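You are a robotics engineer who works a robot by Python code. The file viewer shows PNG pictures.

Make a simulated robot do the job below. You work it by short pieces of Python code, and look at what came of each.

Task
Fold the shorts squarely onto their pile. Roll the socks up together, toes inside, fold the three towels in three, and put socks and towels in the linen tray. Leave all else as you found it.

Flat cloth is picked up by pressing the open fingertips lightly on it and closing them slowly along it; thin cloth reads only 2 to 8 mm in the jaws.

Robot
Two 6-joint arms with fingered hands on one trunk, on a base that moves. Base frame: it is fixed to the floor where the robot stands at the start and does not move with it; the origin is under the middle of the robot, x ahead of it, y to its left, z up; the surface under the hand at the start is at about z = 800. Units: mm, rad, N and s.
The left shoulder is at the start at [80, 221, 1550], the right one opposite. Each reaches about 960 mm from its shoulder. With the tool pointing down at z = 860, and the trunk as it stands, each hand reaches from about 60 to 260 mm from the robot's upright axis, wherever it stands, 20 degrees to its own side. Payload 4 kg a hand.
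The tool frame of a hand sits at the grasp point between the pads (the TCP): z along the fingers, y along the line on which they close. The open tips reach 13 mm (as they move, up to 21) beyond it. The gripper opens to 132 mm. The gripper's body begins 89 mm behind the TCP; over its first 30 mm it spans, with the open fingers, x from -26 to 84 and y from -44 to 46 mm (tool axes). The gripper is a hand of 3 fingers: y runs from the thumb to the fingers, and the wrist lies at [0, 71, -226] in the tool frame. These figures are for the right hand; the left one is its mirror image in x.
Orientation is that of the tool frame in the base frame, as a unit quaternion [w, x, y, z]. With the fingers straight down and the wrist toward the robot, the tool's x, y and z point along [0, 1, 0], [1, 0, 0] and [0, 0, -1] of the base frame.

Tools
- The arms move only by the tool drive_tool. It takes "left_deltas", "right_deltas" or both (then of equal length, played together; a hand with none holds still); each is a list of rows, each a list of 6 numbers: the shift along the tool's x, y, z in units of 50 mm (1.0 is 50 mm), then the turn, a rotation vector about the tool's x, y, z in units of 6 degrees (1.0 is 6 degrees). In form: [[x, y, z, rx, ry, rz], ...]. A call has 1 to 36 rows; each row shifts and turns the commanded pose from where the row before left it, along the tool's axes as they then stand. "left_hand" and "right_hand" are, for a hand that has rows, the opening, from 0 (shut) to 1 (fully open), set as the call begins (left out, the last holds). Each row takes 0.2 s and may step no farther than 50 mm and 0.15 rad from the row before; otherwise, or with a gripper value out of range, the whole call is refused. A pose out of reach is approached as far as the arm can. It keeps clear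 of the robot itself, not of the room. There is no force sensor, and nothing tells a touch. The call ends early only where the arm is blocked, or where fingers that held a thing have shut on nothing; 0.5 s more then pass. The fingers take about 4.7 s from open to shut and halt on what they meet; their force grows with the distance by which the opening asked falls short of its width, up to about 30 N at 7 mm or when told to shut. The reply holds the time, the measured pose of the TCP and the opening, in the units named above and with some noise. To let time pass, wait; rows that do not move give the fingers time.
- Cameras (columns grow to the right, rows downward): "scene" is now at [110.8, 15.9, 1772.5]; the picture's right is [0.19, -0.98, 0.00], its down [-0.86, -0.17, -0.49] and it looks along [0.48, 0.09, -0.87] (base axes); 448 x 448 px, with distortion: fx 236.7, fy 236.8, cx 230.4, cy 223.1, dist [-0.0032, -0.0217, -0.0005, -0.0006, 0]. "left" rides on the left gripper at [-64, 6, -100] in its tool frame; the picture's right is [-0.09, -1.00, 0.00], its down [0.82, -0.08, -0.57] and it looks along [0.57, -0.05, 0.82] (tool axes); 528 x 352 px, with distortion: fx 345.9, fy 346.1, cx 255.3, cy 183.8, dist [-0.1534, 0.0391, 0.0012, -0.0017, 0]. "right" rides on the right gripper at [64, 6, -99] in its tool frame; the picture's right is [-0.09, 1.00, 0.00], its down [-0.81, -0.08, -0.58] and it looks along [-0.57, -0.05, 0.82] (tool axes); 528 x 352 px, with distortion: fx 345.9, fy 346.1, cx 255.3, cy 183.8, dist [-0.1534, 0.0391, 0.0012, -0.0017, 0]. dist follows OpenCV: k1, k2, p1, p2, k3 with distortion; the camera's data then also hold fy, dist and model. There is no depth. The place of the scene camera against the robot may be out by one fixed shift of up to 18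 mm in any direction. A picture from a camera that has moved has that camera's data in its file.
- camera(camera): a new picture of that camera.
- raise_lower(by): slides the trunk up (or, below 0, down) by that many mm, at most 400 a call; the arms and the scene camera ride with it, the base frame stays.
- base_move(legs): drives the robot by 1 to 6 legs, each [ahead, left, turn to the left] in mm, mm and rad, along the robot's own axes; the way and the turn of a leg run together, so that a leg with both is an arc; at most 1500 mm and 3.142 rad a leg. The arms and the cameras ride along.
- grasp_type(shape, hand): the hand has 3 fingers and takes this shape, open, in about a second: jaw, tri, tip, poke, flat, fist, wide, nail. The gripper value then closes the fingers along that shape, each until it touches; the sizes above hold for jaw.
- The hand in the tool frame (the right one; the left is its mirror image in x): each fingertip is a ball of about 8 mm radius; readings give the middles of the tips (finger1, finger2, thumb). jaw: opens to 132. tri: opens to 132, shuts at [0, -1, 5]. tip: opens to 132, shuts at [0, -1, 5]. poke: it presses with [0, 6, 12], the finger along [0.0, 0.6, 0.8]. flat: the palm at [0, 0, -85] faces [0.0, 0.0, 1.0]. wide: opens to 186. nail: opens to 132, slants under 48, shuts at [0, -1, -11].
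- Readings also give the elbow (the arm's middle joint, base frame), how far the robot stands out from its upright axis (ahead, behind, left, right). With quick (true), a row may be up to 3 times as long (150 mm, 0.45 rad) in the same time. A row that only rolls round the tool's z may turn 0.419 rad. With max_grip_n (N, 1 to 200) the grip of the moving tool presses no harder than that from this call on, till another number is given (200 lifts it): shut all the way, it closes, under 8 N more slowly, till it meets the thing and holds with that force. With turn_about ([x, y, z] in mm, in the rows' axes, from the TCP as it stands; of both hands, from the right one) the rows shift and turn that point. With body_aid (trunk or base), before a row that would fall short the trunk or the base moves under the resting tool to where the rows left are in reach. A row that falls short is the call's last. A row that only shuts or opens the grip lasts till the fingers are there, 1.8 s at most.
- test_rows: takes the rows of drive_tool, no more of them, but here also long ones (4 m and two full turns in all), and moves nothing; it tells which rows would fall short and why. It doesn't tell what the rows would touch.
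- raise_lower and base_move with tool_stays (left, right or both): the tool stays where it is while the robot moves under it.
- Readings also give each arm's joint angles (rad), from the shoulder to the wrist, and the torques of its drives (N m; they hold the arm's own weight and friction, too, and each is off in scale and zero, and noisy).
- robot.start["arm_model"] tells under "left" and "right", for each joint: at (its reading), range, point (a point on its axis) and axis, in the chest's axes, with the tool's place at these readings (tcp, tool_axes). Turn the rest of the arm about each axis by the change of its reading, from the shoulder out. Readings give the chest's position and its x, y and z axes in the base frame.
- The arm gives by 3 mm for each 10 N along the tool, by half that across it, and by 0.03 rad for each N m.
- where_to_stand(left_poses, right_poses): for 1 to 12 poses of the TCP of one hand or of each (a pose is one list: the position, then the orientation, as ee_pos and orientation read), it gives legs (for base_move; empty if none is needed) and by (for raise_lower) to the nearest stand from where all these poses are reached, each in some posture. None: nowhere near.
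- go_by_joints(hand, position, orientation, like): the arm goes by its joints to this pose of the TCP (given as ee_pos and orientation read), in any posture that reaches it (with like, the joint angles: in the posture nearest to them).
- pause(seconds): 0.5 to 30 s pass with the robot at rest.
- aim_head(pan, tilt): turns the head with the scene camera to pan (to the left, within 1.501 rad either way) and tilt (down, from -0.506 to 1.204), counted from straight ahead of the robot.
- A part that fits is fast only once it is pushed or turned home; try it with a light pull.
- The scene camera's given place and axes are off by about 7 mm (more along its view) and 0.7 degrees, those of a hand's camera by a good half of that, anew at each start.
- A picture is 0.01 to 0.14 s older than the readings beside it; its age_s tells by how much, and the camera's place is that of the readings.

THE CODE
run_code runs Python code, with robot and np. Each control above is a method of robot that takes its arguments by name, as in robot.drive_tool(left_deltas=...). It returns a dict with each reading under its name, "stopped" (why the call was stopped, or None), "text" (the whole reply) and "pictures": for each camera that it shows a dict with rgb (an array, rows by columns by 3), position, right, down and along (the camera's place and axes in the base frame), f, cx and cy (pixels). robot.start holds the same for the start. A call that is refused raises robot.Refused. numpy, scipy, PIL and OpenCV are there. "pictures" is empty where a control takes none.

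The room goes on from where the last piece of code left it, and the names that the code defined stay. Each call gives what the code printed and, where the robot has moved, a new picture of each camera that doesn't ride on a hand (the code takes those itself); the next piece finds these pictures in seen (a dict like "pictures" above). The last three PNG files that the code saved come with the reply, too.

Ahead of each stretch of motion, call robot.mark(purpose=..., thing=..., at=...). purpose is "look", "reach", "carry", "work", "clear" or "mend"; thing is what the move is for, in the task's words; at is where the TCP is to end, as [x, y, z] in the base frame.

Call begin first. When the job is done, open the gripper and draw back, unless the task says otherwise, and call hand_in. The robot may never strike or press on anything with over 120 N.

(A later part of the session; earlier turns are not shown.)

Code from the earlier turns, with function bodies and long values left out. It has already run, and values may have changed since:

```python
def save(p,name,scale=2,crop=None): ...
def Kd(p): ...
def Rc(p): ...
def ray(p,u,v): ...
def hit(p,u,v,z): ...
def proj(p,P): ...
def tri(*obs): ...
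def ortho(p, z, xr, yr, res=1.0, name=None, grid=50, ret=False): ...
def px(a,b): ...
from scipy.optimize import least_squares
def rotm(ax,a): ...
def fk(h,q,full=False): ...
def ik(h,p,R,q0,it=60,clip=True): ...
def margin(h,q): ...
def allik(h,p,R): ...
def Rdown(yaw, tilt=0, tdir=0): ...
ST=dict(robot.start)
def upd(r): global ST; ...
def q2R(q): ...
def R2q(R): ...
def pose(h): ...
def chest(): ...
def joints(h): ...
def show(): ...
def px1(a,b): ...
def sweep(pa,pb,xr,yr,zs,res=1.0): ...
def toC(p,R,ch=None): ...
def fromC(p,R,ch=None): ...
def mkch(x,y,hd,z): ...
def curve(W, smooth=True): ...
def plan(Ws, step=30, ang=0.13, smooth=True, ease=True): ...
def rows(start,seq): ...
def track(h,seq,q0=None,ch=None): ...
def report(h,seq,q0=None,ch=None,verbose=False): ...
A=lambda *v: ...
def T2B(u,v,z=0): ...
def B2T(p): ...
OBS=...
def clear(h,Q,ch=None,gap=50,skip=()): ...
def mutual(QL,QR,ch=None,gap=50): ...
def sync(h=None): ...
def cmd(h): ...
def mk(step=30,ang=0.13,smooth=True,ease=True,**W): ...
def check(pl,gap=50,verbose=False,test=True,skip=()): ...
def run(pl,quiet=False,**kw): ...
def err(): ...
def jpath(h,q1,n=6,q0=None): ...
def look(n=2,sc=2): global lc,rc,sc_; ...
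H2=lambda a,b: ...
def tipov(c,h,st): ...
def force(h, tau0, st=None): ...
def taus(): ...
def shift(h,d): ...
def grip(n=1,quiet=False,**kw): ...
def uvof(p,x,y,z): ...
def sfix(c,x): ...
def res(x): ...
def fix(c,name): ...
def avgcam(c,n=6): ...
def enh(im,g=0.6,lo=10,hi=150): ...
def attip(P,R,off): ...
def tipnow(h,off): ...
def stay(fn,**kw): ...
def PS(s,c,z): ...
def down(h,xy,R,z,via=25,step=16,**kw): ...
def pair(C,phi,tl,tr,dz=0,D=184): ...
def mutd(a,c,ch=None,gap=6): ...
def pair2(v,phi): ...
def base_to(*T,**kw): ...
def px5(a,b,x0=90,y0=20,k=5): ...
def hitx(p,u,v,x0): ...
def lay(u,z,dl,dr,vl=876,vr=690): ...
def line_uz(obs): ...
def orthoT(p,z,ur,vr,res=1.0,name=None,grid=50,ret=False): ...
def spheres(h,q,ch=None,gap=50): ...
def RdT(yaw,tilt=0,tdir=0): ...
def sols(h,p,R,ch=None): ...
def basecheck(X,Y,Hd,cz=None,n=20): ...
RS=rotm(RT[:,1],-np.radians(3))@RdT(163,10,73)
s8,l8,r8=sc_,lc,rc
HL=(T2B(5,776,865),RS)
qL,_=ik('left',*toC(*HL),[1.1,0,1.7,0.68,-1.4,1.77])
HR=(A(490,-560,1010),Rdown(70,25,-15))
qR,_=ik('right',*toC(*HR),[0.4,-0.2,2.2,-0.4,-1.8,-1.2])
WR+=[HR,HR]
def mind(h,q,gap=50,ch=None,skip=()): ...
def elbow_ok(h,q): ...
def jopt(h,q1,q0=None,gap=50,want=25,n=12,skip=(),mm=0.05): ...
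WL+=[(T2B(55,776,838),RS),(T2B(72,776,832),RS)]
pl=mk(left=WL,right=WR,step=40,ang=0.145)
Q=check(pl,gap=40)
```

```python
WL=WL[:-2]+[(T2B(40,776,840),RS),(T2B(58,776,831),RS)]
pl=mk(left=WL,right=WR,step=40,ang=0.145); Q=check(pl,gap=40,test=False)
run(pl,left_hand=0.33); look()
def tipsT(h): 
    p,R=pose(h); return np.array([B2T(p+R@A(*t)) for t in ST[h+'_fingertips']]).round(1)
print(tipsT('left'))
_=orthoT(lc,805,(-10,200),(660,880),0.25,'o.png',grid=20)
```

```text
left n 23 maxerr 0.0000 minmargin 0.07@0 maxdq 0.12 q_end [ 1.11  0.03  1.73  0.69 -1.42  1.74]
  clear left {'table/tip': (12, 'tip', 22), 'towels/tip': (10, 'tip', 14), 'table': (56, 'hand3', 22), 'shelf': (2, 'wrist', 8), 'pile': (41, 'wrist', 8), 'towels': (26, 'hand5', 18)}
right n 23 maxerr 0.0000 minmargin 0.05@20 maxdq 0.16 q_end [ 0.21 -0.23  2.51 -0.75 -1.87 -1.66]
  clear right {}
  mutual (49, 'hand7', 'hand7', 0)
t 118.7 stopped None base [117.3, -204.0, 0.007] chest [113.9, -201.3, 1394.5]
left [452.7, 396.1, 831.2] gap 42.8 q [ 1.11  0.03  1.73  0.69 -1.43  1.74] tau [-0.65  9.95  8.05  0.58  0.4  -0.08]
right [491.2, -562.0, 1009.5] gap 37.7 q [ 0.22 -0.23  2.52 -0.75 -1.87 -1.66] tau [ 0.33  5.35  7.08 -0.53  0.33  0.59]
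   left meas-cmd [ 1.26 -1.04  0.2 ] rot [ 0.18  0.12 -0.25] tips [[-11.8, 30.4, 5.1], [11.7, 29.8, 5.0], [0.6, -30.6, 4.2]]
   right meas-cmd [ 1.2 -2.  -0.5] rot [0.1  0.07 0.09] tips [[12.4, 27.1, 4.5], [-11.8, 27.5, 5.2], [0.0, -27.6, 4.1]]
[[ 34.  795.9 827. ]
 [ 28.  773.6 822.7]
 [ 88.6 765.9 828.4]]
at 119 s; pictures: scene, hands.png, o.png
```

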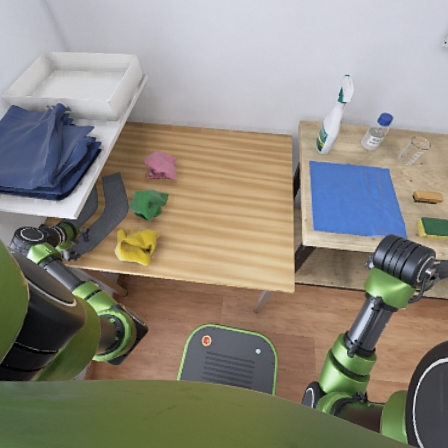

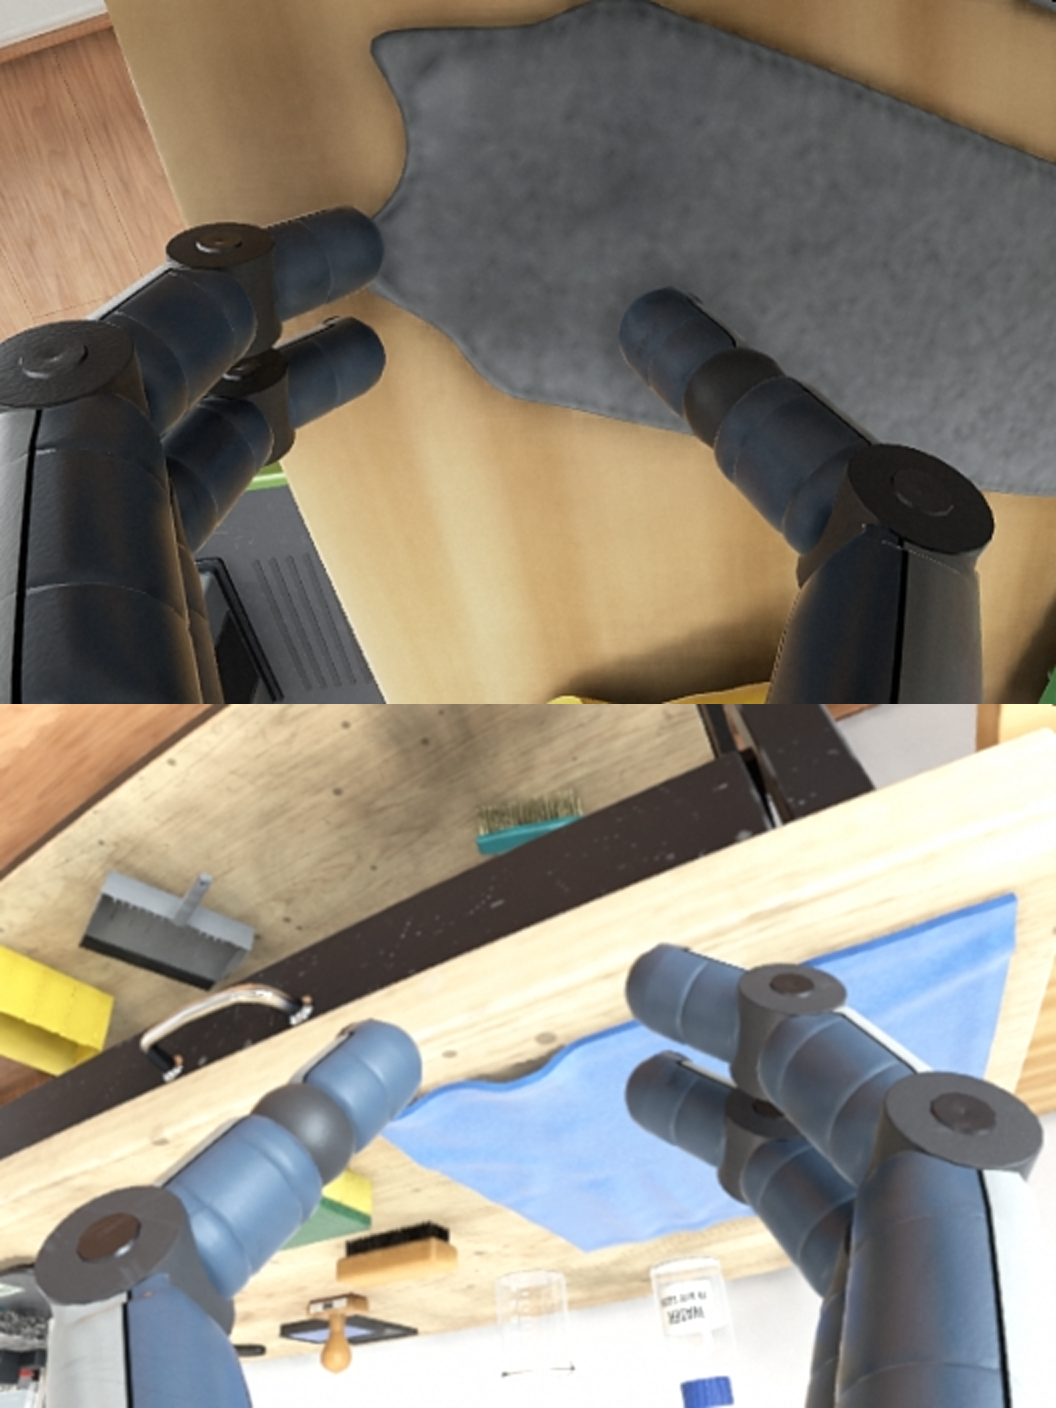

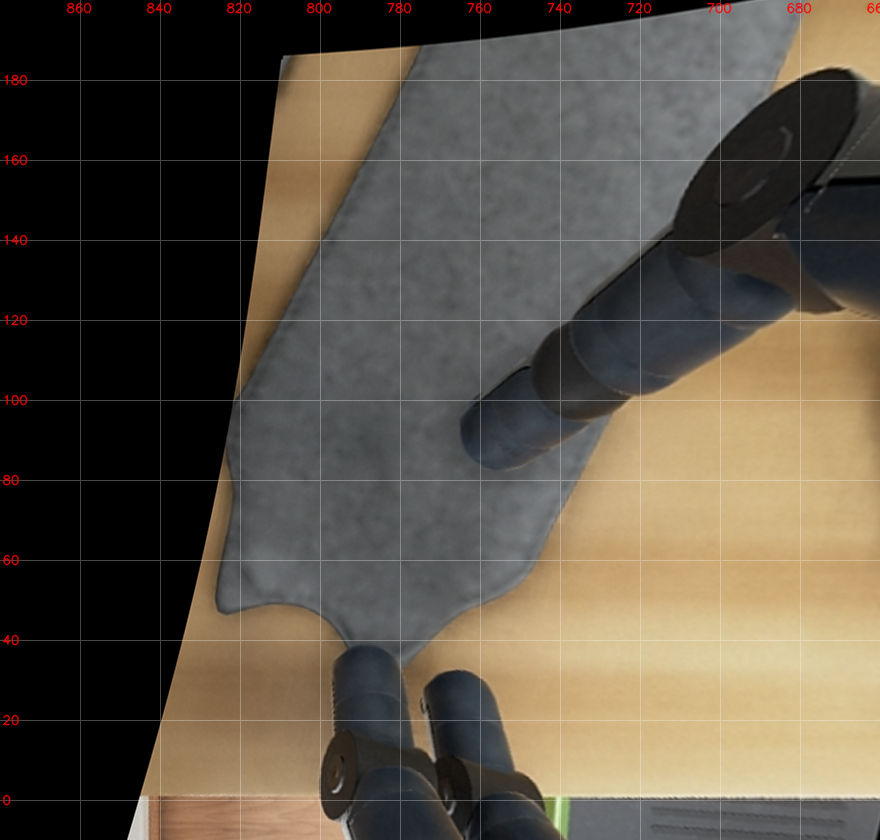

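```python
RS=RdT(160,4,70)
pl=mk(left=[(T2B(72,776,823),RS),(T2B(77,775,815),RS)],step=10); Q=check(pl,gap=40,test=False)
run(pl,quiet=True); dz=pose('left')[0][2]-815; print(dz,tipsT('left'))
if dz<1.6: run(mk(left=[shift('left',(0,0,-(2.2-dz)))]))
grip(2,left=0); look()
```

```text
left n 4 maxerr 0.0001 minmargin 0.50@2 maxdq 0.07 q_end [ 1.07  0.15  1.57  0.67 -1.49  1.78]
  clear left {'table/tip': (-1, 'tip', 3), 'towels/tip': (58, 'tip', 3), 'table': (44, 'hand3', 3), 'shelf': (-5, 'wrist', 2), 'pile': (34, 'wrist', 2), 'towels': (43, 'hand6', 3)}
  mutual (322, 'upper', 'upper', 3)
1.5 [[ 53.5 796.  812.3]
 [ 46.  773.8 810.7]
 [107.  763.6 812.5]]
t 120.6 stopped None base [117.3, -204.0, 0.007] chest [113.6, -201.6, 1394.5]
left [471.6, 396.6, 816.0] gap 44.9 q [ 1.07  0.14  1.58  0.66 -1.5   1.78] tau [-0.49 10.83  6.64  0.37  0.26 -0.04]
right [491.0, -562.2, 1009.5] gap 37.7 q [ 0.22 -0.23  2.52 -0.75 -1.87 -1.66] tau [-0.04  4.96  7.22 -0.35  0.37  0.46]
   left meas-cmd [ 1.13 -0.8   1.7 ] rot [ 0.2   0.14 -0.15] tips [[-11.8, 30.4, 5.1], [11.7, 29.8, 5.0], [-0.8, -31.0, 3.2]]
   right meas-cmd [ 1.2  -2.02 -0.49] rot [0.08 0.08 0.09] tips [[12.4, 27.1, 4.5], [-11.8, 27.5, 5.2], [0.0, -27.6, 4.1]]
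t 123.8 stopped None base [117.3, -204.0, 0.007] chest [113.8, -201.6, 1394.5]
left [472.4, 396.6, 816.1] gap 0.0 q [ 1.07  0.14  1.58  0.67 -1.49  1.78] tau [-0.43  9.83  6.63  0.31  0.13  0.01]
right [491.1, -562.2, 1009.4] gap 37.7 q [ 0.22 -0.23  2.52 -0.75 -1.87 -1.66] tau [ 0.61  5.45  7.3  -0.5   0.34  0.5 ]
   left meas-cmd [ 1.73 -0.76  1.84] rot [ 0.26  0.04 -0.14] tips [[-11.0, 3.0, 6.1], [11.8, 4.6, 5.1], [-0.1, -8.2, 3.4]]
   right meas-cmd [ 1.18 -1.98 -0.55] rot [0.08 0.07 0.09] tips [[12.4, 27.1, 4.5], [-11.8, 27.5, 5.2], [0.0, -27.6, 4.1]]
at 124 s; pictures: scene, hands.png
```

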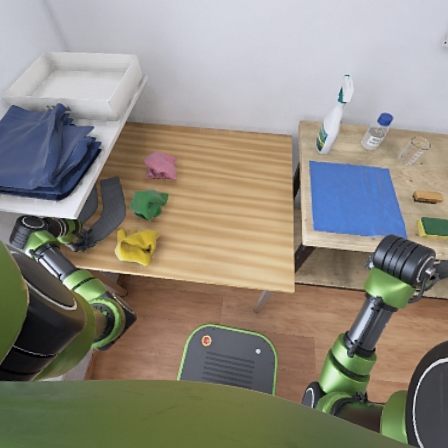

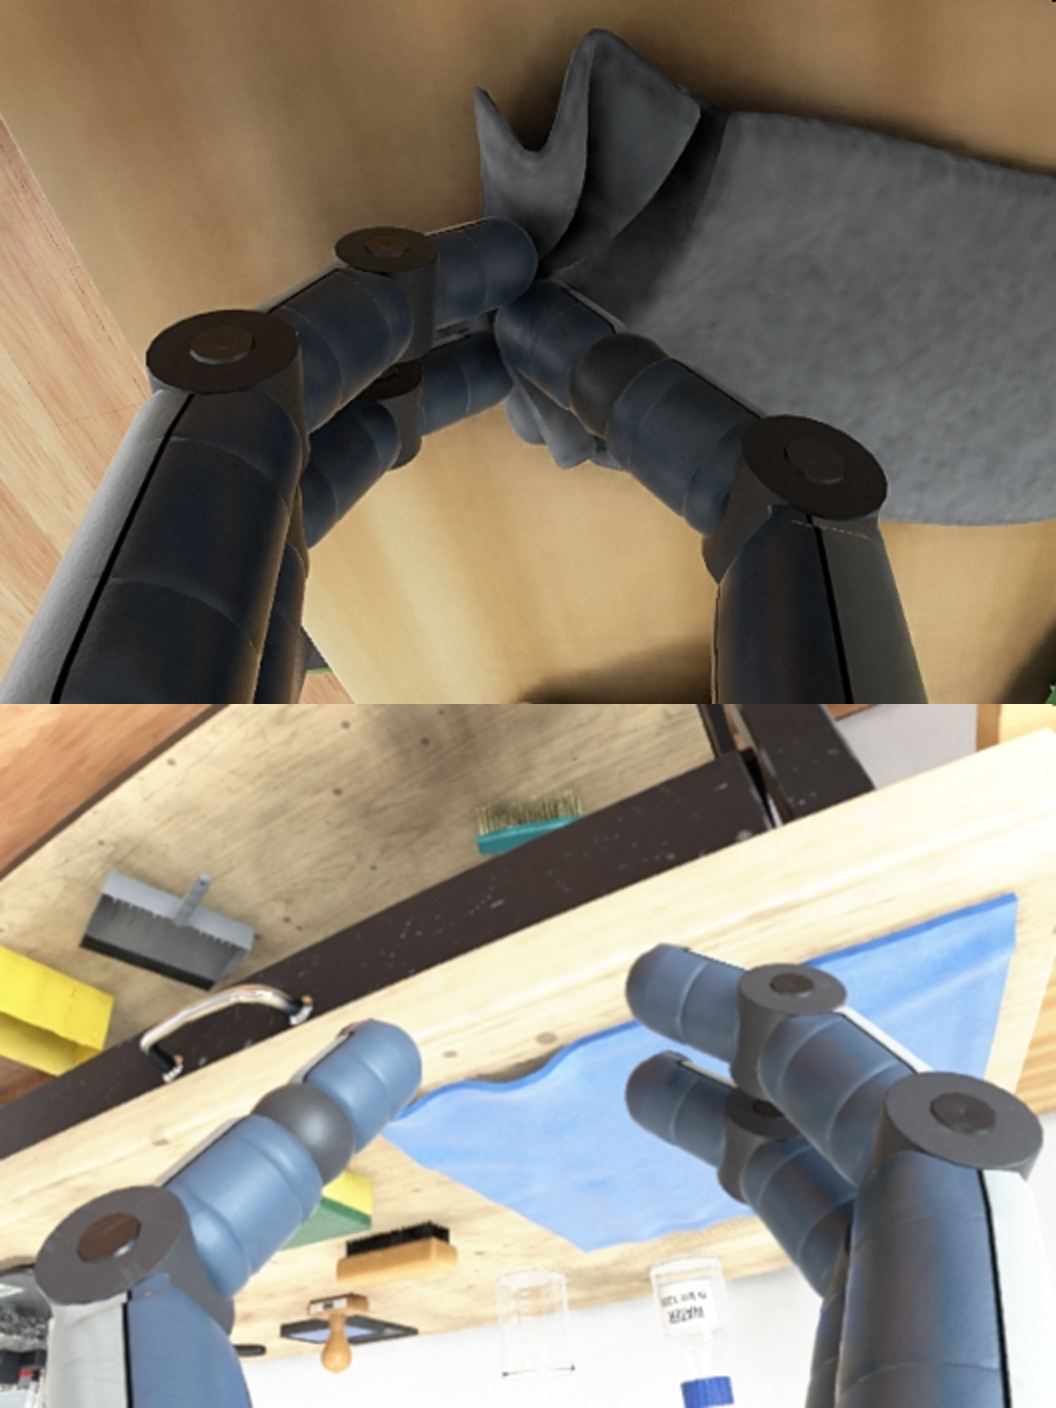

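```python
K1=(T2B(35,781,822),RS); K2=(T2B(-40,785,930),RdT(160,15,20))
for P,R in((T2B(-50,720,1120),RdT(160,40,30)),(T2B(0,520,1230),RdT(145,45,0)),(T2B(200,280,1240),RdT(130,35,320)),(T2B(345,75,1215),RdT(122,25,302))):
    print(sols('left',P,R))
W=[K1,K2,(T2B(-55,730,1120),RdT(160,40,30)),(T2B(10,500,1240),RdT(145,45,0)),(T2B(200,270,1245),RdT(130,38,320)),(T2B(345,75,1225),RdT(122,30,302))]
pl=mk(left=W,step=40,ang=0.12); Q=check(pl,gap=0,verbose=True)
```

```text
[(array([ 1.65, -0.05,  2.52,  1.39, -1.85,  1.9 ]), 0.04)]
[]
[(array([ 0.04,  0.38,  2.52,  0.76, -1.67,  2.87]), 0.05)]
[(array([-0.34,  0.76,  1.7 ,  0.56, -1.43,  2.77]), 0.24)]
left n 31 maxerr 0.6750 minmargin 0.00@11 maxdq 0.28 q_end [-0.32  0.72  1.75  0.6  -1.37  2.76]
   [451. 400. 817.] [ 1.11  0.13  1.59  0.67 -1.53  1.75] 0.000
   [415. 401. 830.] [ 1.21  0.08  1.68  0.73 -1.6   1.69] 0.000
   [387. 400. 859.] [ 1.31  0.05  1.79  0.8  -1.69  1.66] 0.000
   [366. 400. 893.] [ 1.39  0.04  1.88  0.88 -1.78  1.67] 0.000
   [353. 400. 930.] [ 1.45  0.04  1.97  0.97 -1.85  1.71] 0.000
   [349. 395. 970.] [ 1.5   0.02  2.08  1.06 -1.87  1.72] 0.000
   [ 346.  387. 1009.] [ 1.54  0.01  2.19  1.14 -1.88  1.76] 0.000
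   [ 344.  376. 1047.] [ 1.58  0.    2.29  1.23 -1.89  1.8 ] 0.000
   [ 342.  362. 1084.] [ 1.62 -0.    2.39  1.31 -1.88  1.85] 0.000
   [ 342.  344. 1120.] [ 1.67 -0.02  2.5   1.41 -1.86  1.89] 0.000
   [ 346.  318. 1150.] [ 1.68  0.02  2.56  1.53 -1.9   2.03] 0.000
   [ 354.  287. 1173.] [ 1.68  0.04  2.57  1.61 -1.91  2.16] 0.087
   [ 365.  254. 1194.] [ 1.65  0.05  2.57  1.68 -1.89  2.27] 0.190
   [ 377.  220. 1211.] [ 1.62  0.04  2.57  1.72 -1.87  2.37] 0.293
   [ 391.  186. 1225.] [ 1.56  0.02  2.57  1.73 -1.83  2.45] 0.396
   [ 406.  150. 1235.] [ 1.46 -0.03  2.57  1.69 -1.8   2.49] 0.500
   [ 424.  115. 1240.] [ 1.32 -0.12  2.57  1.6  -1.76  2.49] 0.602
   [ 446.   82. 1241.] [ 1.06 -0.11  2.57  1.42 -1.73  2.58] 0.668
   [ 472.   51. 1243.] [ 0.77 -0.05  2.57  1.2  -1.72  2.69] 0.675
   [ 500.   23. 1243.] [ 0.53  0.04  2.57  1.02 -1.73  2.77] 0.606
   [ 529.   -5. 1244.] [ 0.35  0.14  2.57  0.89 -1.73  2.82] 0.486
   [ 559.  -32. 1244.] [ 0.22  0.22  2.57  0.81 -1.71  2.85] 0.340
   [ 588.  -59. 1245.] [ 0.12  0.29  2.57  0.77 -1.67  2.86] 0.182
   [ 616.  -87. 1245.] [ 0.05  0.34  2.57  0.75 -1.63  2.86] 0.019
   [ 643. -117. 1245.] [-0.03  0.39  2.47  0.71 -1.59  2.86] 0.000
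   [ 669. -147. 1243.] [-0.11  0.45  2.36  0.66 -1.56  2.85] 0.000
   [ 695. -177. 1241.] [-0.17  0.5   2.25  0.63 -1.53  2.84] 0.000
   [ 721. -207. 1238.] [-0.22  0.56  2.12  0.61 -1.49  2.82] 0.000
   [ 747. -237. 1233.] [-0.27  0.62  1.98  0.6  -1.44  2.8 ] 0.000
   [ 772. -268. 1228.] [-0.3   0.69  1.83  0.6  -1.4   2.78] 0.000
   [ 784. -283. 1225.] [-0.32  0.72  1.75  0.6  -1.37  2.76] 0.000
  clear left {'table/tip': (1, 'tip', 0), 'shelf/tip': (26, 'tip', 15), 'pile/tip': (57, 'tip', 15), 'table': (46, 'hand3', 0), 'shelf': (5, 'wrist', 0), 'pile': (12, 'hand7', 17), 'towels': (47, 'hand6', 0)}
  mutual (274, 'elbow', 'wrist', 30)
  test: left hand would fall short: row 12, 13, 14, 15, 16, 17, 18, 19 (row 12: joint 3 at its end (1 is at the shoulder); short by 39.0 mm and 0.052 rad; another posture of the arm reaches the last pose; with body_aid the robot looks for a place from which the rows are in reach)
left fingertips at the last pose, as now bent (base frame): [[794.0, -278.0, 1219.0], [773.0, -291.0, 1219.0], [789.0, -292.0, 1226.0]]
at 124 s; pictures: scene
```

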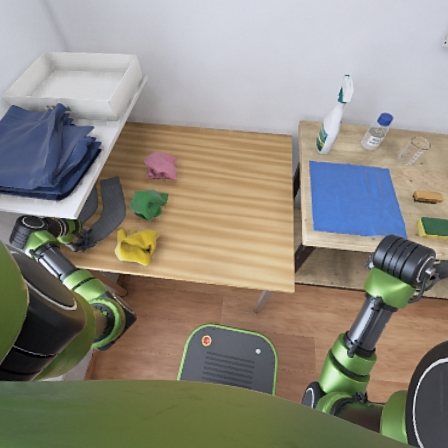

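```python
robot.mark(purpose='carry',thing='socks',at=list(T2B(345,75,1215)))
pl=mk(left=[(T2B(35,780,821),RS),(T2B(-35,770,890),RdT(158,5,20))],step=25); Q=check(pl,gap=0,test=False)
run(pl,quiet=True); upd(robot.raise_lower(by=115)); show(); look()
```

```text
left n 7 maxerr 0.0000 minmargin 0.15@6 maxdq 0.07 q_end [ 1.35  0.05  1.89  0.81 -1.86  1.72]
  clear left {'table/tip': (-1, 'tip', 0), 'table': (44, 'hand3', 0), 'shelf': (2, 'wrist', 0), 'pile': (43, 'wrist', 0), 'towels': (45, 'hand6', 0)}
  mutual (322, 'upper', 'upper', 6)
t 128.6 stopped None base [117.3, -204.0, 0.007] chest [113.8, -201.2, 1509.5]
left [360.7, 384.8, 1005.6] gap 0.0 q [ 1.35  0.05  1.9   0.81 -1.86  1.72] tau [-0.06 10.23  7.97  0.56  0.13 -0.02]
right [490.8, -561.9, 1124.2] gap 37.7 q [ 0.22 -0.23  2.52 -0.75 -1.87 -1.66] tau [ 0.03  5.73  7.17 -0.61  0.26  0.47]
at 129 s; pictures: scene, hands.png
```

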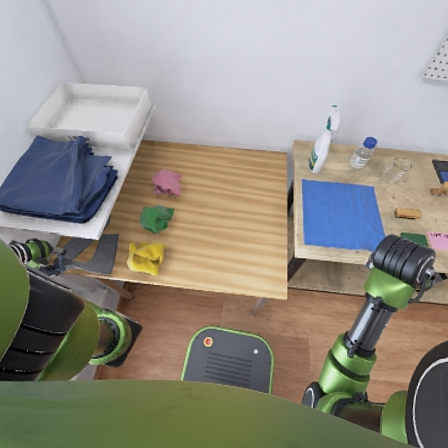

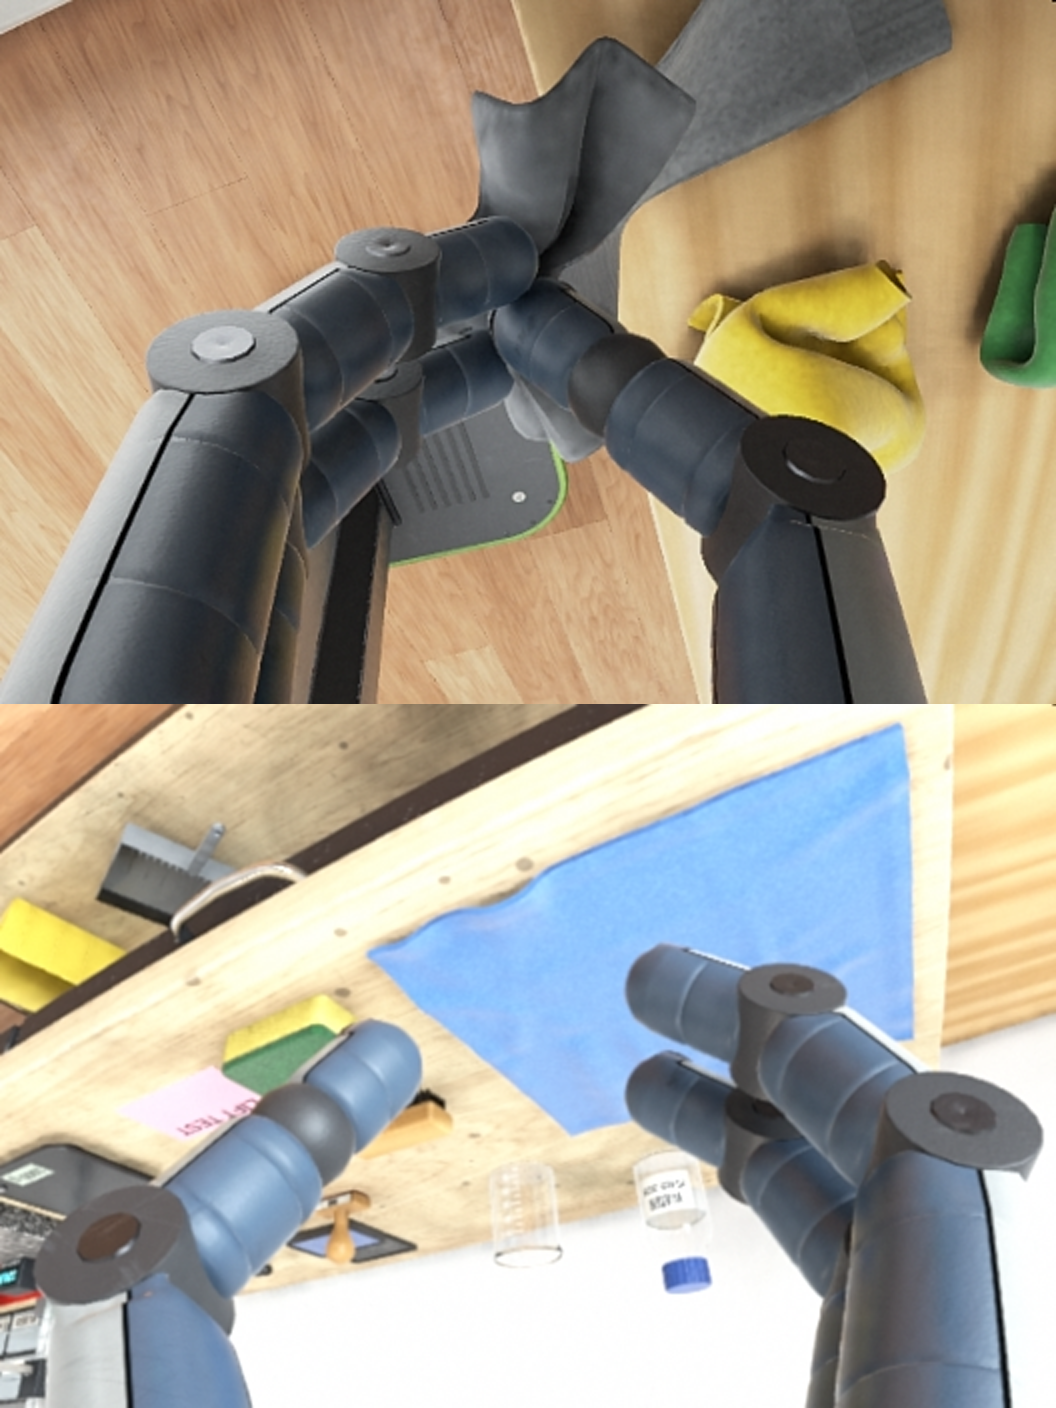

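```python
W=[(T2B(-45,690,1075),RdT(152,15,20)),(T2B(-15,530,1070),RdT(130,15,0)),(T2B(70,380,1120),RdT(122,20,330)),(T2B(220,210,1200),RdT(122,25,310)),(T2B(345,75,1225),RdT(122,25,302))]
pl=mk(left=W,step=40,ang=0.12); Q=check(pl,gap=0,verbose=True)
```

```text
left n 24 maxerr 0.0145 minmargin 0.00@4 maxdq 0.16 q_end [-0.34  0.58  1.65  0.58 -1.24  2.64]
   [ 357.  377. 1022.] [ 1.36  0.03  1.96  0.84 -1.89  1.73] 0.000
   [ 355.  354. 1053.] [ 1.38 -0.01  2.09  0.91 -1.95  1.75] 0.000
   [ 354.  321. 1073.] [ 1.4  -0.09  2.22  0.97 -1.97  1.75] 0.000
   [ 356.  284. 1075.] [ 1.39 -0.18  2.3   1.01 -2.    1.7 ] 0.000
   [ 364.  246. 1073.] [ 1.33 -0.25  2.36  1.01 -2.01  1.66] 0.015
   [ 374.  209. 1072.] [ 1.25 -0.32  2.41  1.   -2.01  1.64] 0.002
   [ 386.  173. 1070.] [ 1.14 -0.39  2.45  0.99 -1.98  1.63] 0.000
   [ 399.  137. 1070.] [ 1.01 -0.44  2.48  0.97 -1.92  1.65] 0.000
   [ 416.  103. 1077.] [ 0.87 -0.47  2.51  0.98 -1.84  1.73] 0.000
   [ 436.   72. 1089.] [ 0.72 -0.46  2.53  0.97 -1.76  1.83] 0.000
   [ 458.   43. 1102.] [ 0.56 -0.43  2.54  0.95 -1.69  1.94] 0.000
   [ 480.   15. 1115.] [ 0.42 -0.38  2.54  0.92 -1.63  2.05] 0.000
   [ 503.  -14. 1127.] [ 0.28 -0.32  2.53  0.88 -1.58  2.16] 0.000
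   [ 528.  -40. 1141.] [ 0.16 -0.24  2.51  0.83 -1.54  2.28] 0.000
   [ 553.  -65. 1155.] [ 0.07 -0.15  2.47  0.78 -1.52  2.38] 0.000
   [ 579.  -90. 1169.] [-0.01 -0.05  2.42  0.74 -1.51  2.46] 0.000
   [ 606. -115. 1183.] [-0.07  0.04  2.36  0.71 -1.49  2.53] 0.000
   [ 632. -140. 1194.] [-0.12  0.12  2.28  0.69 -1.47  2.57] 0.000
   [ 660. -166. 1202.] [-0.17  0.21  2.19  0.66 -1.43  2.6 ] 0.000
   [ 687. -192. 1209.] [-0.22  0.29  2.09  0.63 -1.4   2.63] 0.000
   [ 714. -218. 1216.] [-0.26  0.37  1.98  0.61 -1.37  2.65] 0.000
   [ 742. -244. 1221.] [-0.3   0.46  1.86  0.59 -1.33  2.65] 0.000
   [ 770. -270. 1225.] [-0.32  0.54  1.73  0.58 -1.28  2.65] 0.000
   [ 784. -283. 1225.] [-0.34  0.58  1.65  0.58 -1.24  2.64] 0.000
  clear left {'shelf': (35, 'hand5', 1), 'pile': (59, 'hand7', 6)}
  mutual (190, 'elbow', 'elbow', 7)
  test: left hand would fall short: row 9, 10, 11, 12, 13, 14, 15, 16, 17, 18, 19, 20, 21, 22, 23, 24 (row 9: the arm would meet the robot's body; short by 30.0 mm and 0.035 rad; another posture of the arm reaches the last pose; with body_aid the robot looks for a place from which the rows are in reach)
left fingertips at the last pose, as now bent (base frame): [[794.0, -278.0, 1219.0], [773.0, -291.0, 1219.0], [789.0, -292.0, 1225.0]]
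at 129 s; pictures: scene
```

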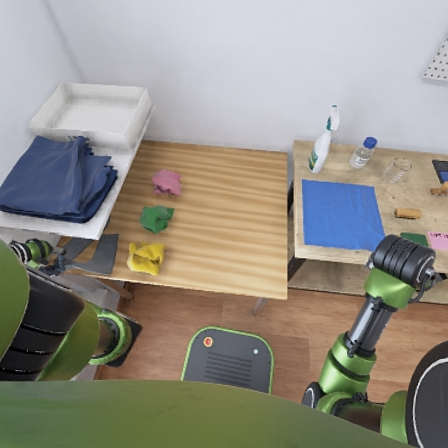

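```python
def jopt(h,q1,q0=None,gap=50,want=25,n=12,skip=(),mm=0.06,extra=None):
    q0=joints(h) if q0 is None else q0; t=np.linspace(0,1,n+1)[1:]
    def path(v): return q0+np.outer(t,q1-q0)+np.outer(np.sin(np.pi*t),v[:6])+np.outer(np.sin(2*np.pi*t),v[6:])
    def rs(v):
        Qp=path(v)[:-1]
        ex=[extra(*fromC(*fk(h,q))) for q in Qp] if extra else []
        return np.r_[v[:6]*2,v[6:]*4,[0.2*max(0,want-mind(h,q,gap,None,skip)) for q in Qp],[0.3*max(0,3-elbow_ok(h,q)) for q in Qp],[30*max(0,mm-margin(h,q)) for q in Qp],np.ravel(ex)]
    o=least_squares(rs,np.zeros(12),max_nfev=40); Qp=path(o.x); print('jopt',o.x,round(o.cost,1))
    return [fromC(*fk(h,q)) for q in Qp]
HC=(T2B(345,75,1225),RdT(122,25,302)); qC,_=ik('left',*toC(*HC),[-0.34,0.58,1.65,0.58,-1.24,2.64])
def ex(p,R):
    t=B2T(p); return [0.02*max(0,min(t[0]-20,t[1]-490)),2*max(0,R[2,2]+0.6)]
W=jopt('left',qC,gap=0,extra=ex); W[-1]=HC
for w in W: print(B2T(w[0]).round(),w[1][:,2],w[1][:,1])
pl=mk(left=W,step=40,ang=0.12); Q=check(pl,gap=0)
```

```text
jopt [ 0.04 -0.48  0.59  0.1  -0.29  0.06  0.1  -0.1   0.13 -0.04 -0.04  0.  ] 1.7
[ -33.  701. 1022.] [ 0.05  0.02 -1.  ] [-0.94  0.35 -0.04]
[ -33.  639. 1042.] [ 0.02  0.01 -1.  ] [-0.92  0.39 -0.02]
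[ -26.  589. 1061.] [ 0.01 -0.01 -1.  ] [-0.9   0.44 -0.01]
[  -8.  549. 1075.] [ 0.01 -0.02 -1.  ] [-0.86  0.51 -0.02]
[  26.  514. 1082.] [ 0.03 -0.05 -1.  ] [-0.81  0.59 -0.05]
[  75.  474. 1086.] [ 0.05 -0.08 -1.  ] [-0.74  0.67 -0.09]
[ 133.  423. 1093.] [ 0.07 -0.13 -0.99] [-0.67  0.73 -0.14]
[ 192.  360. 1105.] [ 0.09 -0.18 -0.98] [-0.61  0.77 -0.19]
[ 244.  287. 1124.] [ 0.11 -0.22 -0.97] [-0.57  0.78 -0.25]
[ 287.  214. 1152.] [ 0.15 -0.26 -0.95] [-0.55  0.78 -0.3 ]
[ 320.  144. 1185.] [ 0.19 -0.3  -0.93] [-0.54  0.76 -0.36]
[ 345.   75. 1225.] [ 0.25 -0.34 -0.91] [-0.53  0.74 -0.42]
left n 23 maxerr 0.0001 minmargin 0.06@4 maxdq 0.14 q_end [-0.34  0.58  1.65  0.58 -1.24  2.64]
  clear left {'shelf/tip': (57, 'tip', 6), 'shelf': (20, 'hand5', 4), 'pile': (22, 'hand7', 6)}
  mutual (241, 'elbow', 'elbow', 5)
  test: every row is in reach
left fingertips at the last pose, as now bent (base frame): [[793.0, -278.0, 1219.0], [773.0, -291.0, 1219.0], [788.0, -292.0, 1225.0]]
at 129 s; pictures: scene
```

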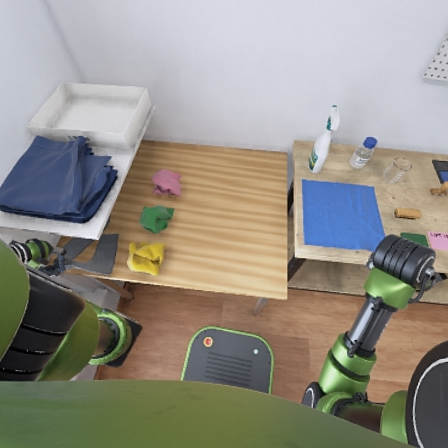

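```python
W_carry=W
run(pl); look(); save(sc_,'s.png',6,(150,90,350,290))
```

```text
t 134.5 stopped None base [117.3, -204.0, 0.007] chest [115.5, -203.2, 1509.5]
left [784.0, -285.4, 1225.6] gap 0.0 q [-0.34  0.58  1.68  0.58 -1.25  2.65] tau [ 0.17 19.15  8.1   0.48  0.74 -0.05]
right [491.0, -563.3, 1124.2] gap 37.7 q [ 0.22 -0.24  2.52 -0.75 -1.87 -1.66] tau [ 0.66  4.81  6.88 -0.44  0.37  0.43]
   left meas-cmd [-0.27 -2.1   0.6 ] rot [ 0.09 -0.2  -0.22] tips [[-11.2, 1.7, 6.4], [11.8, 4.6, 5.1], [-0.1, -7.5, 3.0]]
   right meas-cmd [-0.2  -1.88  0.04] rot [ 0.13 -0.01  0.12] tips [[12.4, 27.1, 4.5], [-11.8, 27.5, 5.2], [0.0, -27.6, 4.1]]
at 137 s; pictures: scene, hands.png, s.png
```

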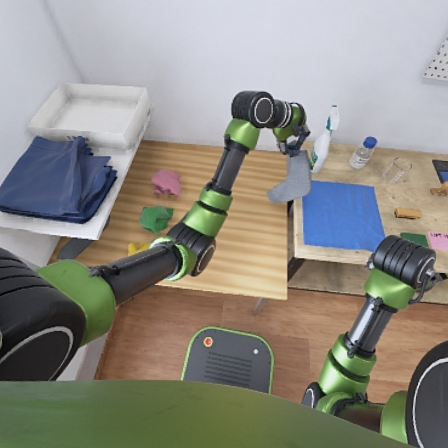

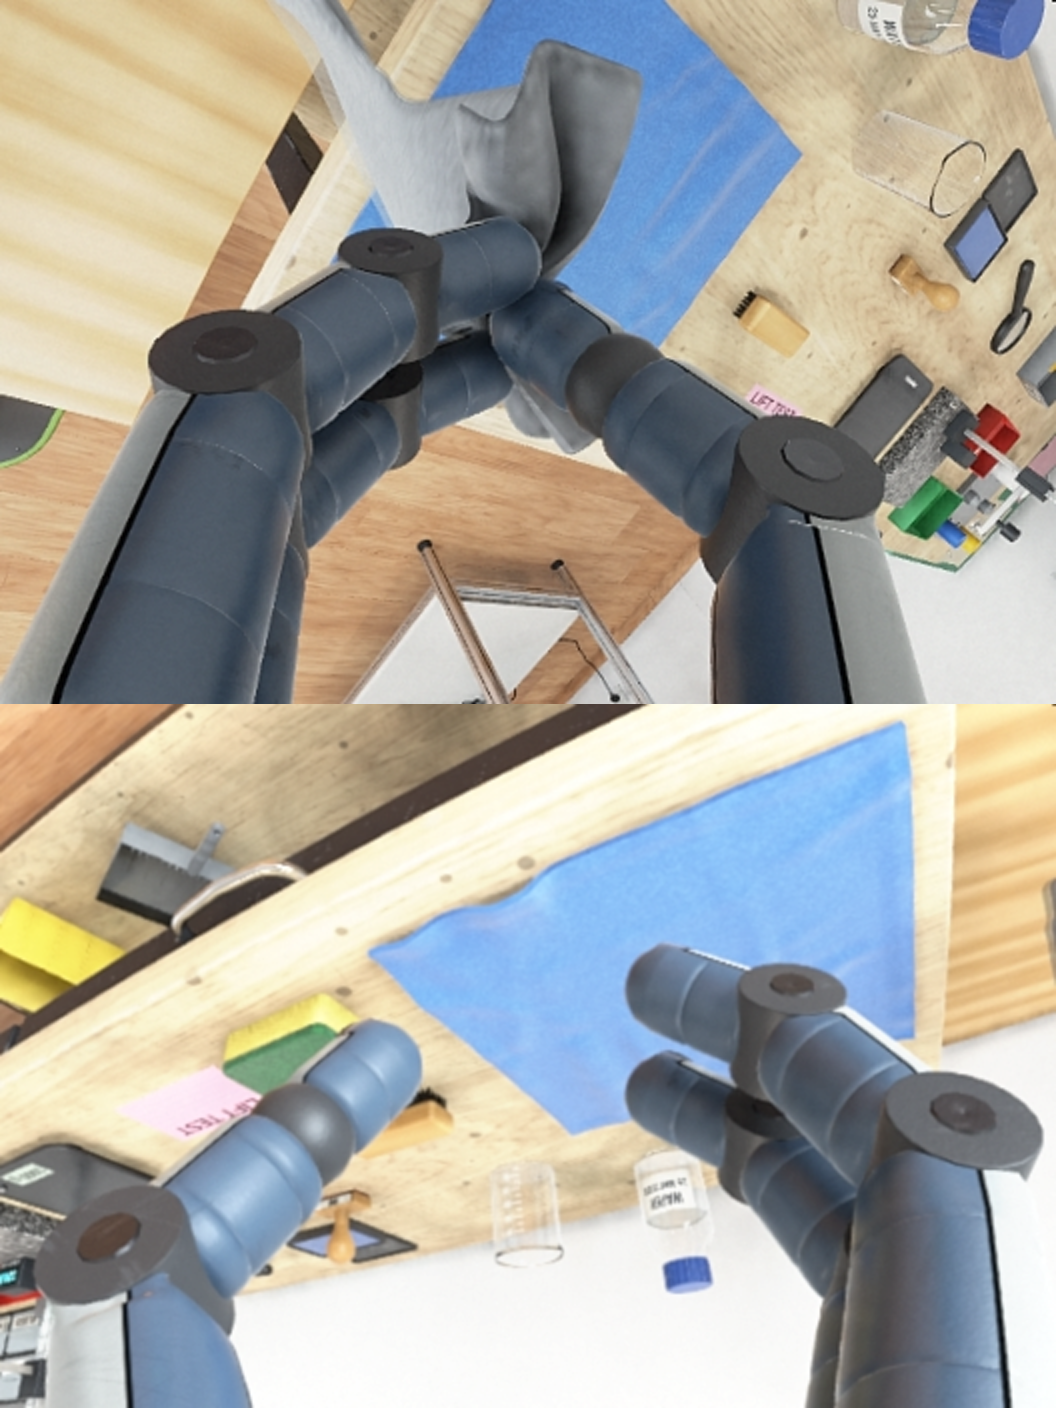

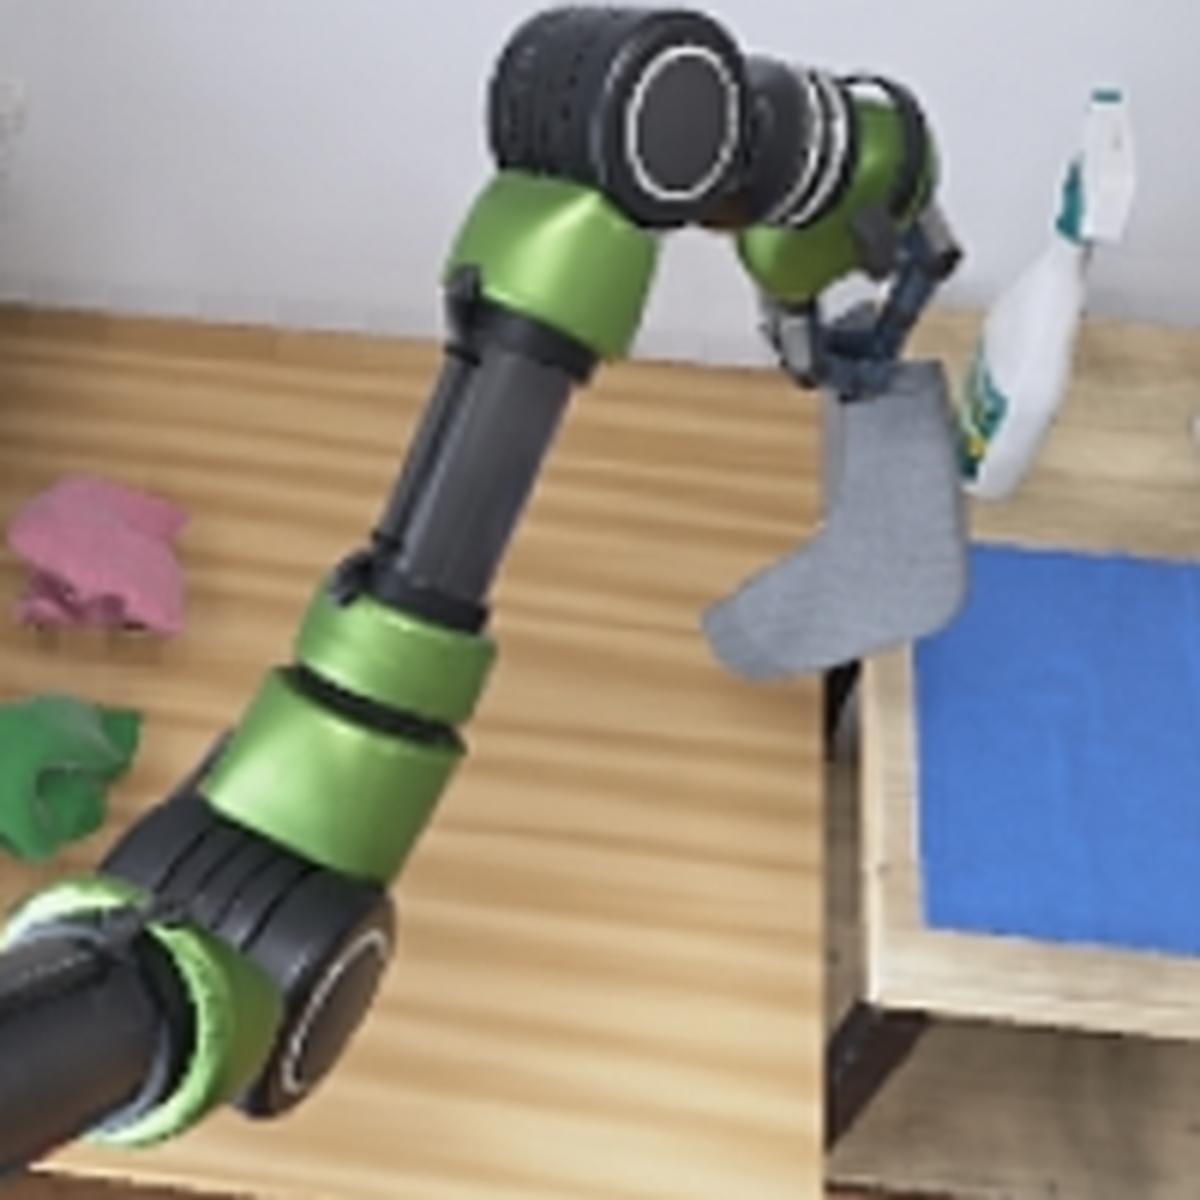

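```python
s9=sc_
print('TCP',B2T(pose('left')[0]))
for n,ab,zs in(('heel',(965,600),(1000,1025,1050)),('inner',(820,530),(1030,1055,1080)),('cuffA',(700,622),(870,890,910)),('cuffB',(750,678),(840,860,880)),('toeR',(940,362),(1190,1210)),('toeL',(822,385),(1190,1210))):
    print(n,[B2T(hit(s9,*px5(*ab,150,90,6),z)).round() for z in zs])
print(tri((s9,*px5(820,530,150,90,6)),(lc,*H2(400,97))))
print(B2T(tri((s9,*px5(820,530,150,90,6)),(lc,*H2(400,97)))[0]))
```

```text
TCP [ 344.59   72.92 1225.6 ]
heel [array([ 380.,  -44., 1000.]), array([ 360.,  -35., 1025.]), array([ 340.,  -27., 1050.])]
inner [array([ 401.,   55., 1030.]), array([ 379.,   60., 1055.]), array([ 357.,   65., 1080.])]
cuffA [array([440., 111., 870.]), array([425., 113., 890.]), array([410., 115., 910.])]
cuffB [array([415.,  68., 840.]), array([401.,  71., 860.]), array([387.,  74., 880.])]
toeR [array([ 384.,   25., 1190.]), array([ 362.,   32., 1210.])]
toeL [array([ 360.,   87., 1190.]), array([ 339.,   91., 1210.])]
(array([ 800.66, -299.14, 1081.05]), [7.6, 7.6])
[ 360.31   58.11 1081.05]
at 137 s; pictures: none, as the robot has not moved
```

```python
LAY=[(T2B(318,72,1172),RdT(96,25,290)),(T2B(290,130,1115),RdT(96,25,290)),(T2B(235,255,985),RdT(100,22,285)),(T2B(192,355,872),RdT(104,18,284)),(T2B(175,395,826),RdT(105,10,285))]
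pl=mk(left=LAY,step=25,ang=0.08); Q=check(pl,gap=0)
robot.mark(purpose='carry',thing='socks',at=list(LAY[-1][0]))
if track('left',pl['left'])[1].max()<1e-3:
    run(pl); look(); _=orthoT(sc_,804,(0,550),(-50,600),0.7,'o.png')
```

```text
left n 27 maxerr 0.0000 minmargin 0.40@0 maxdq 0.09 q_end [ 0.29  0.04  1.34  0.89 -1.42  1.45]
  clear left {'table/tip': (10, 'tip', 26), 'table': (49, 'hand4', 26)}
  mutual (273, 'fore', 'wrist', 0)
  test: every row is in reach
left fingertips at the last pose, as now bent (base frame): [[606.0, 29.0, 820.0], [582.0, 23.0, 821.0], [597.0, 17.0, 824.0]]
t 143.3 stopped None base [117.3, -204.0, 0.007] chest [114.5, -202.1, 1509.5]
left [594.2, 24.6, 826.4] gap 0.0 q [ 0.28  0.04  1.35  0.89 -1.43  1.45] tau [-0.69  8.82  7.89  0.64  0.04  0.03]
right [491.0, -562.5, 1124.5] gap 37.7 q [ 0.22 -0.23  2.52 -0.75 -1.87 -1.66] tau [ 0.49  5.04  7.68 -0.44  0.36  0.44]
   left meas-cmd [ 0.76 -0.13  0.4 ] rot [ 0.09  0.14 -0.21] tips [[-11.2, 1.7, 6.4], [11.8, 4.6, 5.1], [0.4, -5.6, 3.9]]
   right meas-cmd [ 0.5  -1.93 -0.19] rot [0.06 0.05 0.09] tips [[12.4, 27.1, 4.5], [-11.8, 27.5, 5.2], [0.0, -27.6, 4.1]]
at 143 s; pictures: scene, hands.png, o.png
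```

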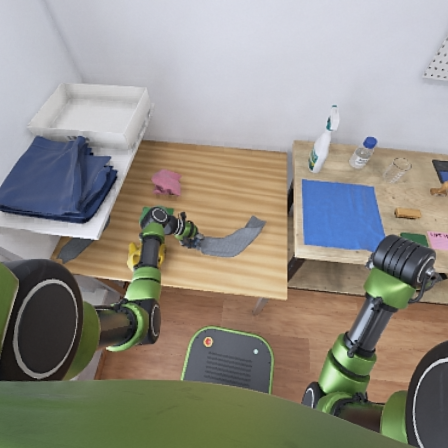

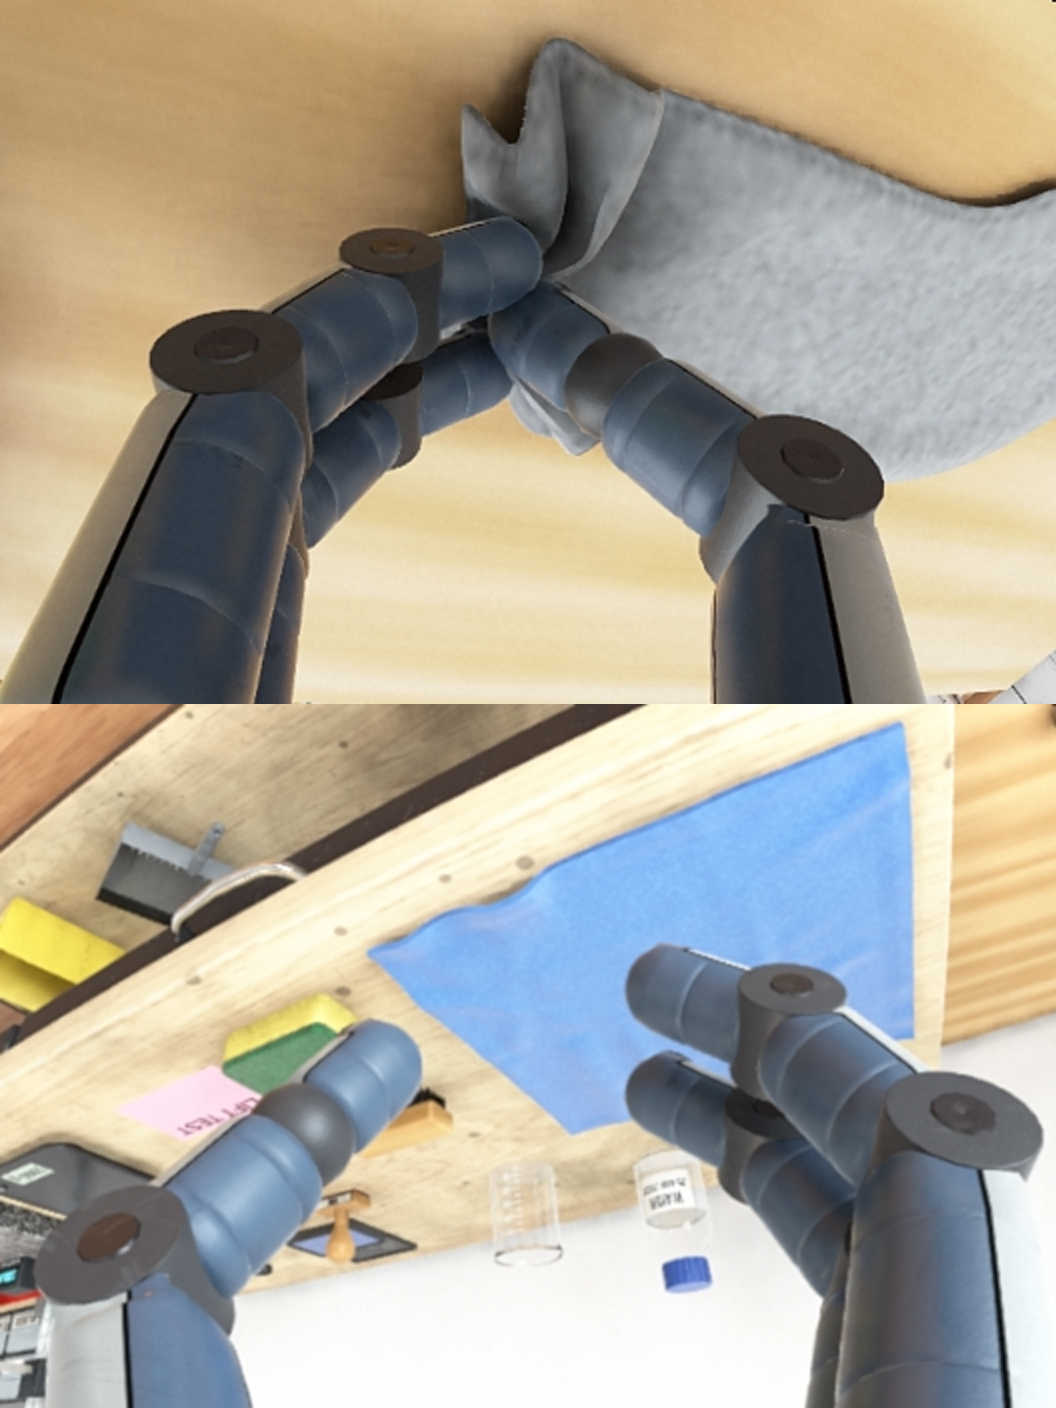

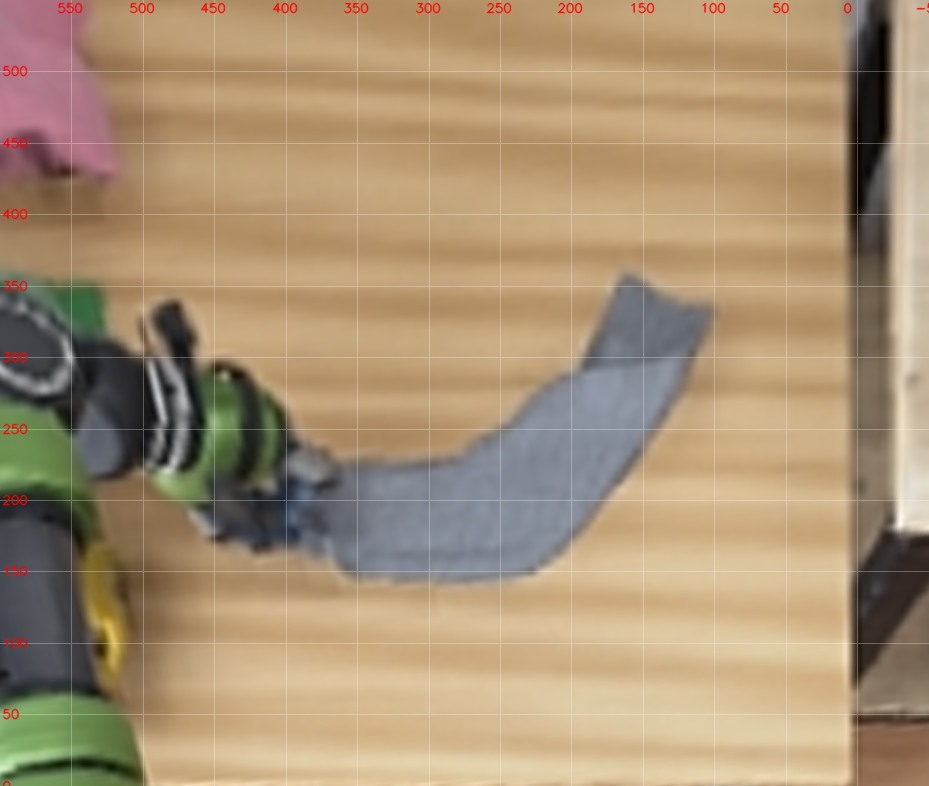

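```python
run(mk(left=[(T2B(152,447,822),RdT(100,5,280))],step=15),quiet=True); look(); _=orthoT(sc_,804,(0,550),(-50,600),0.7,'o.png')
```

```text
at 145 s; pictures: scene, hands.png, o.png
```

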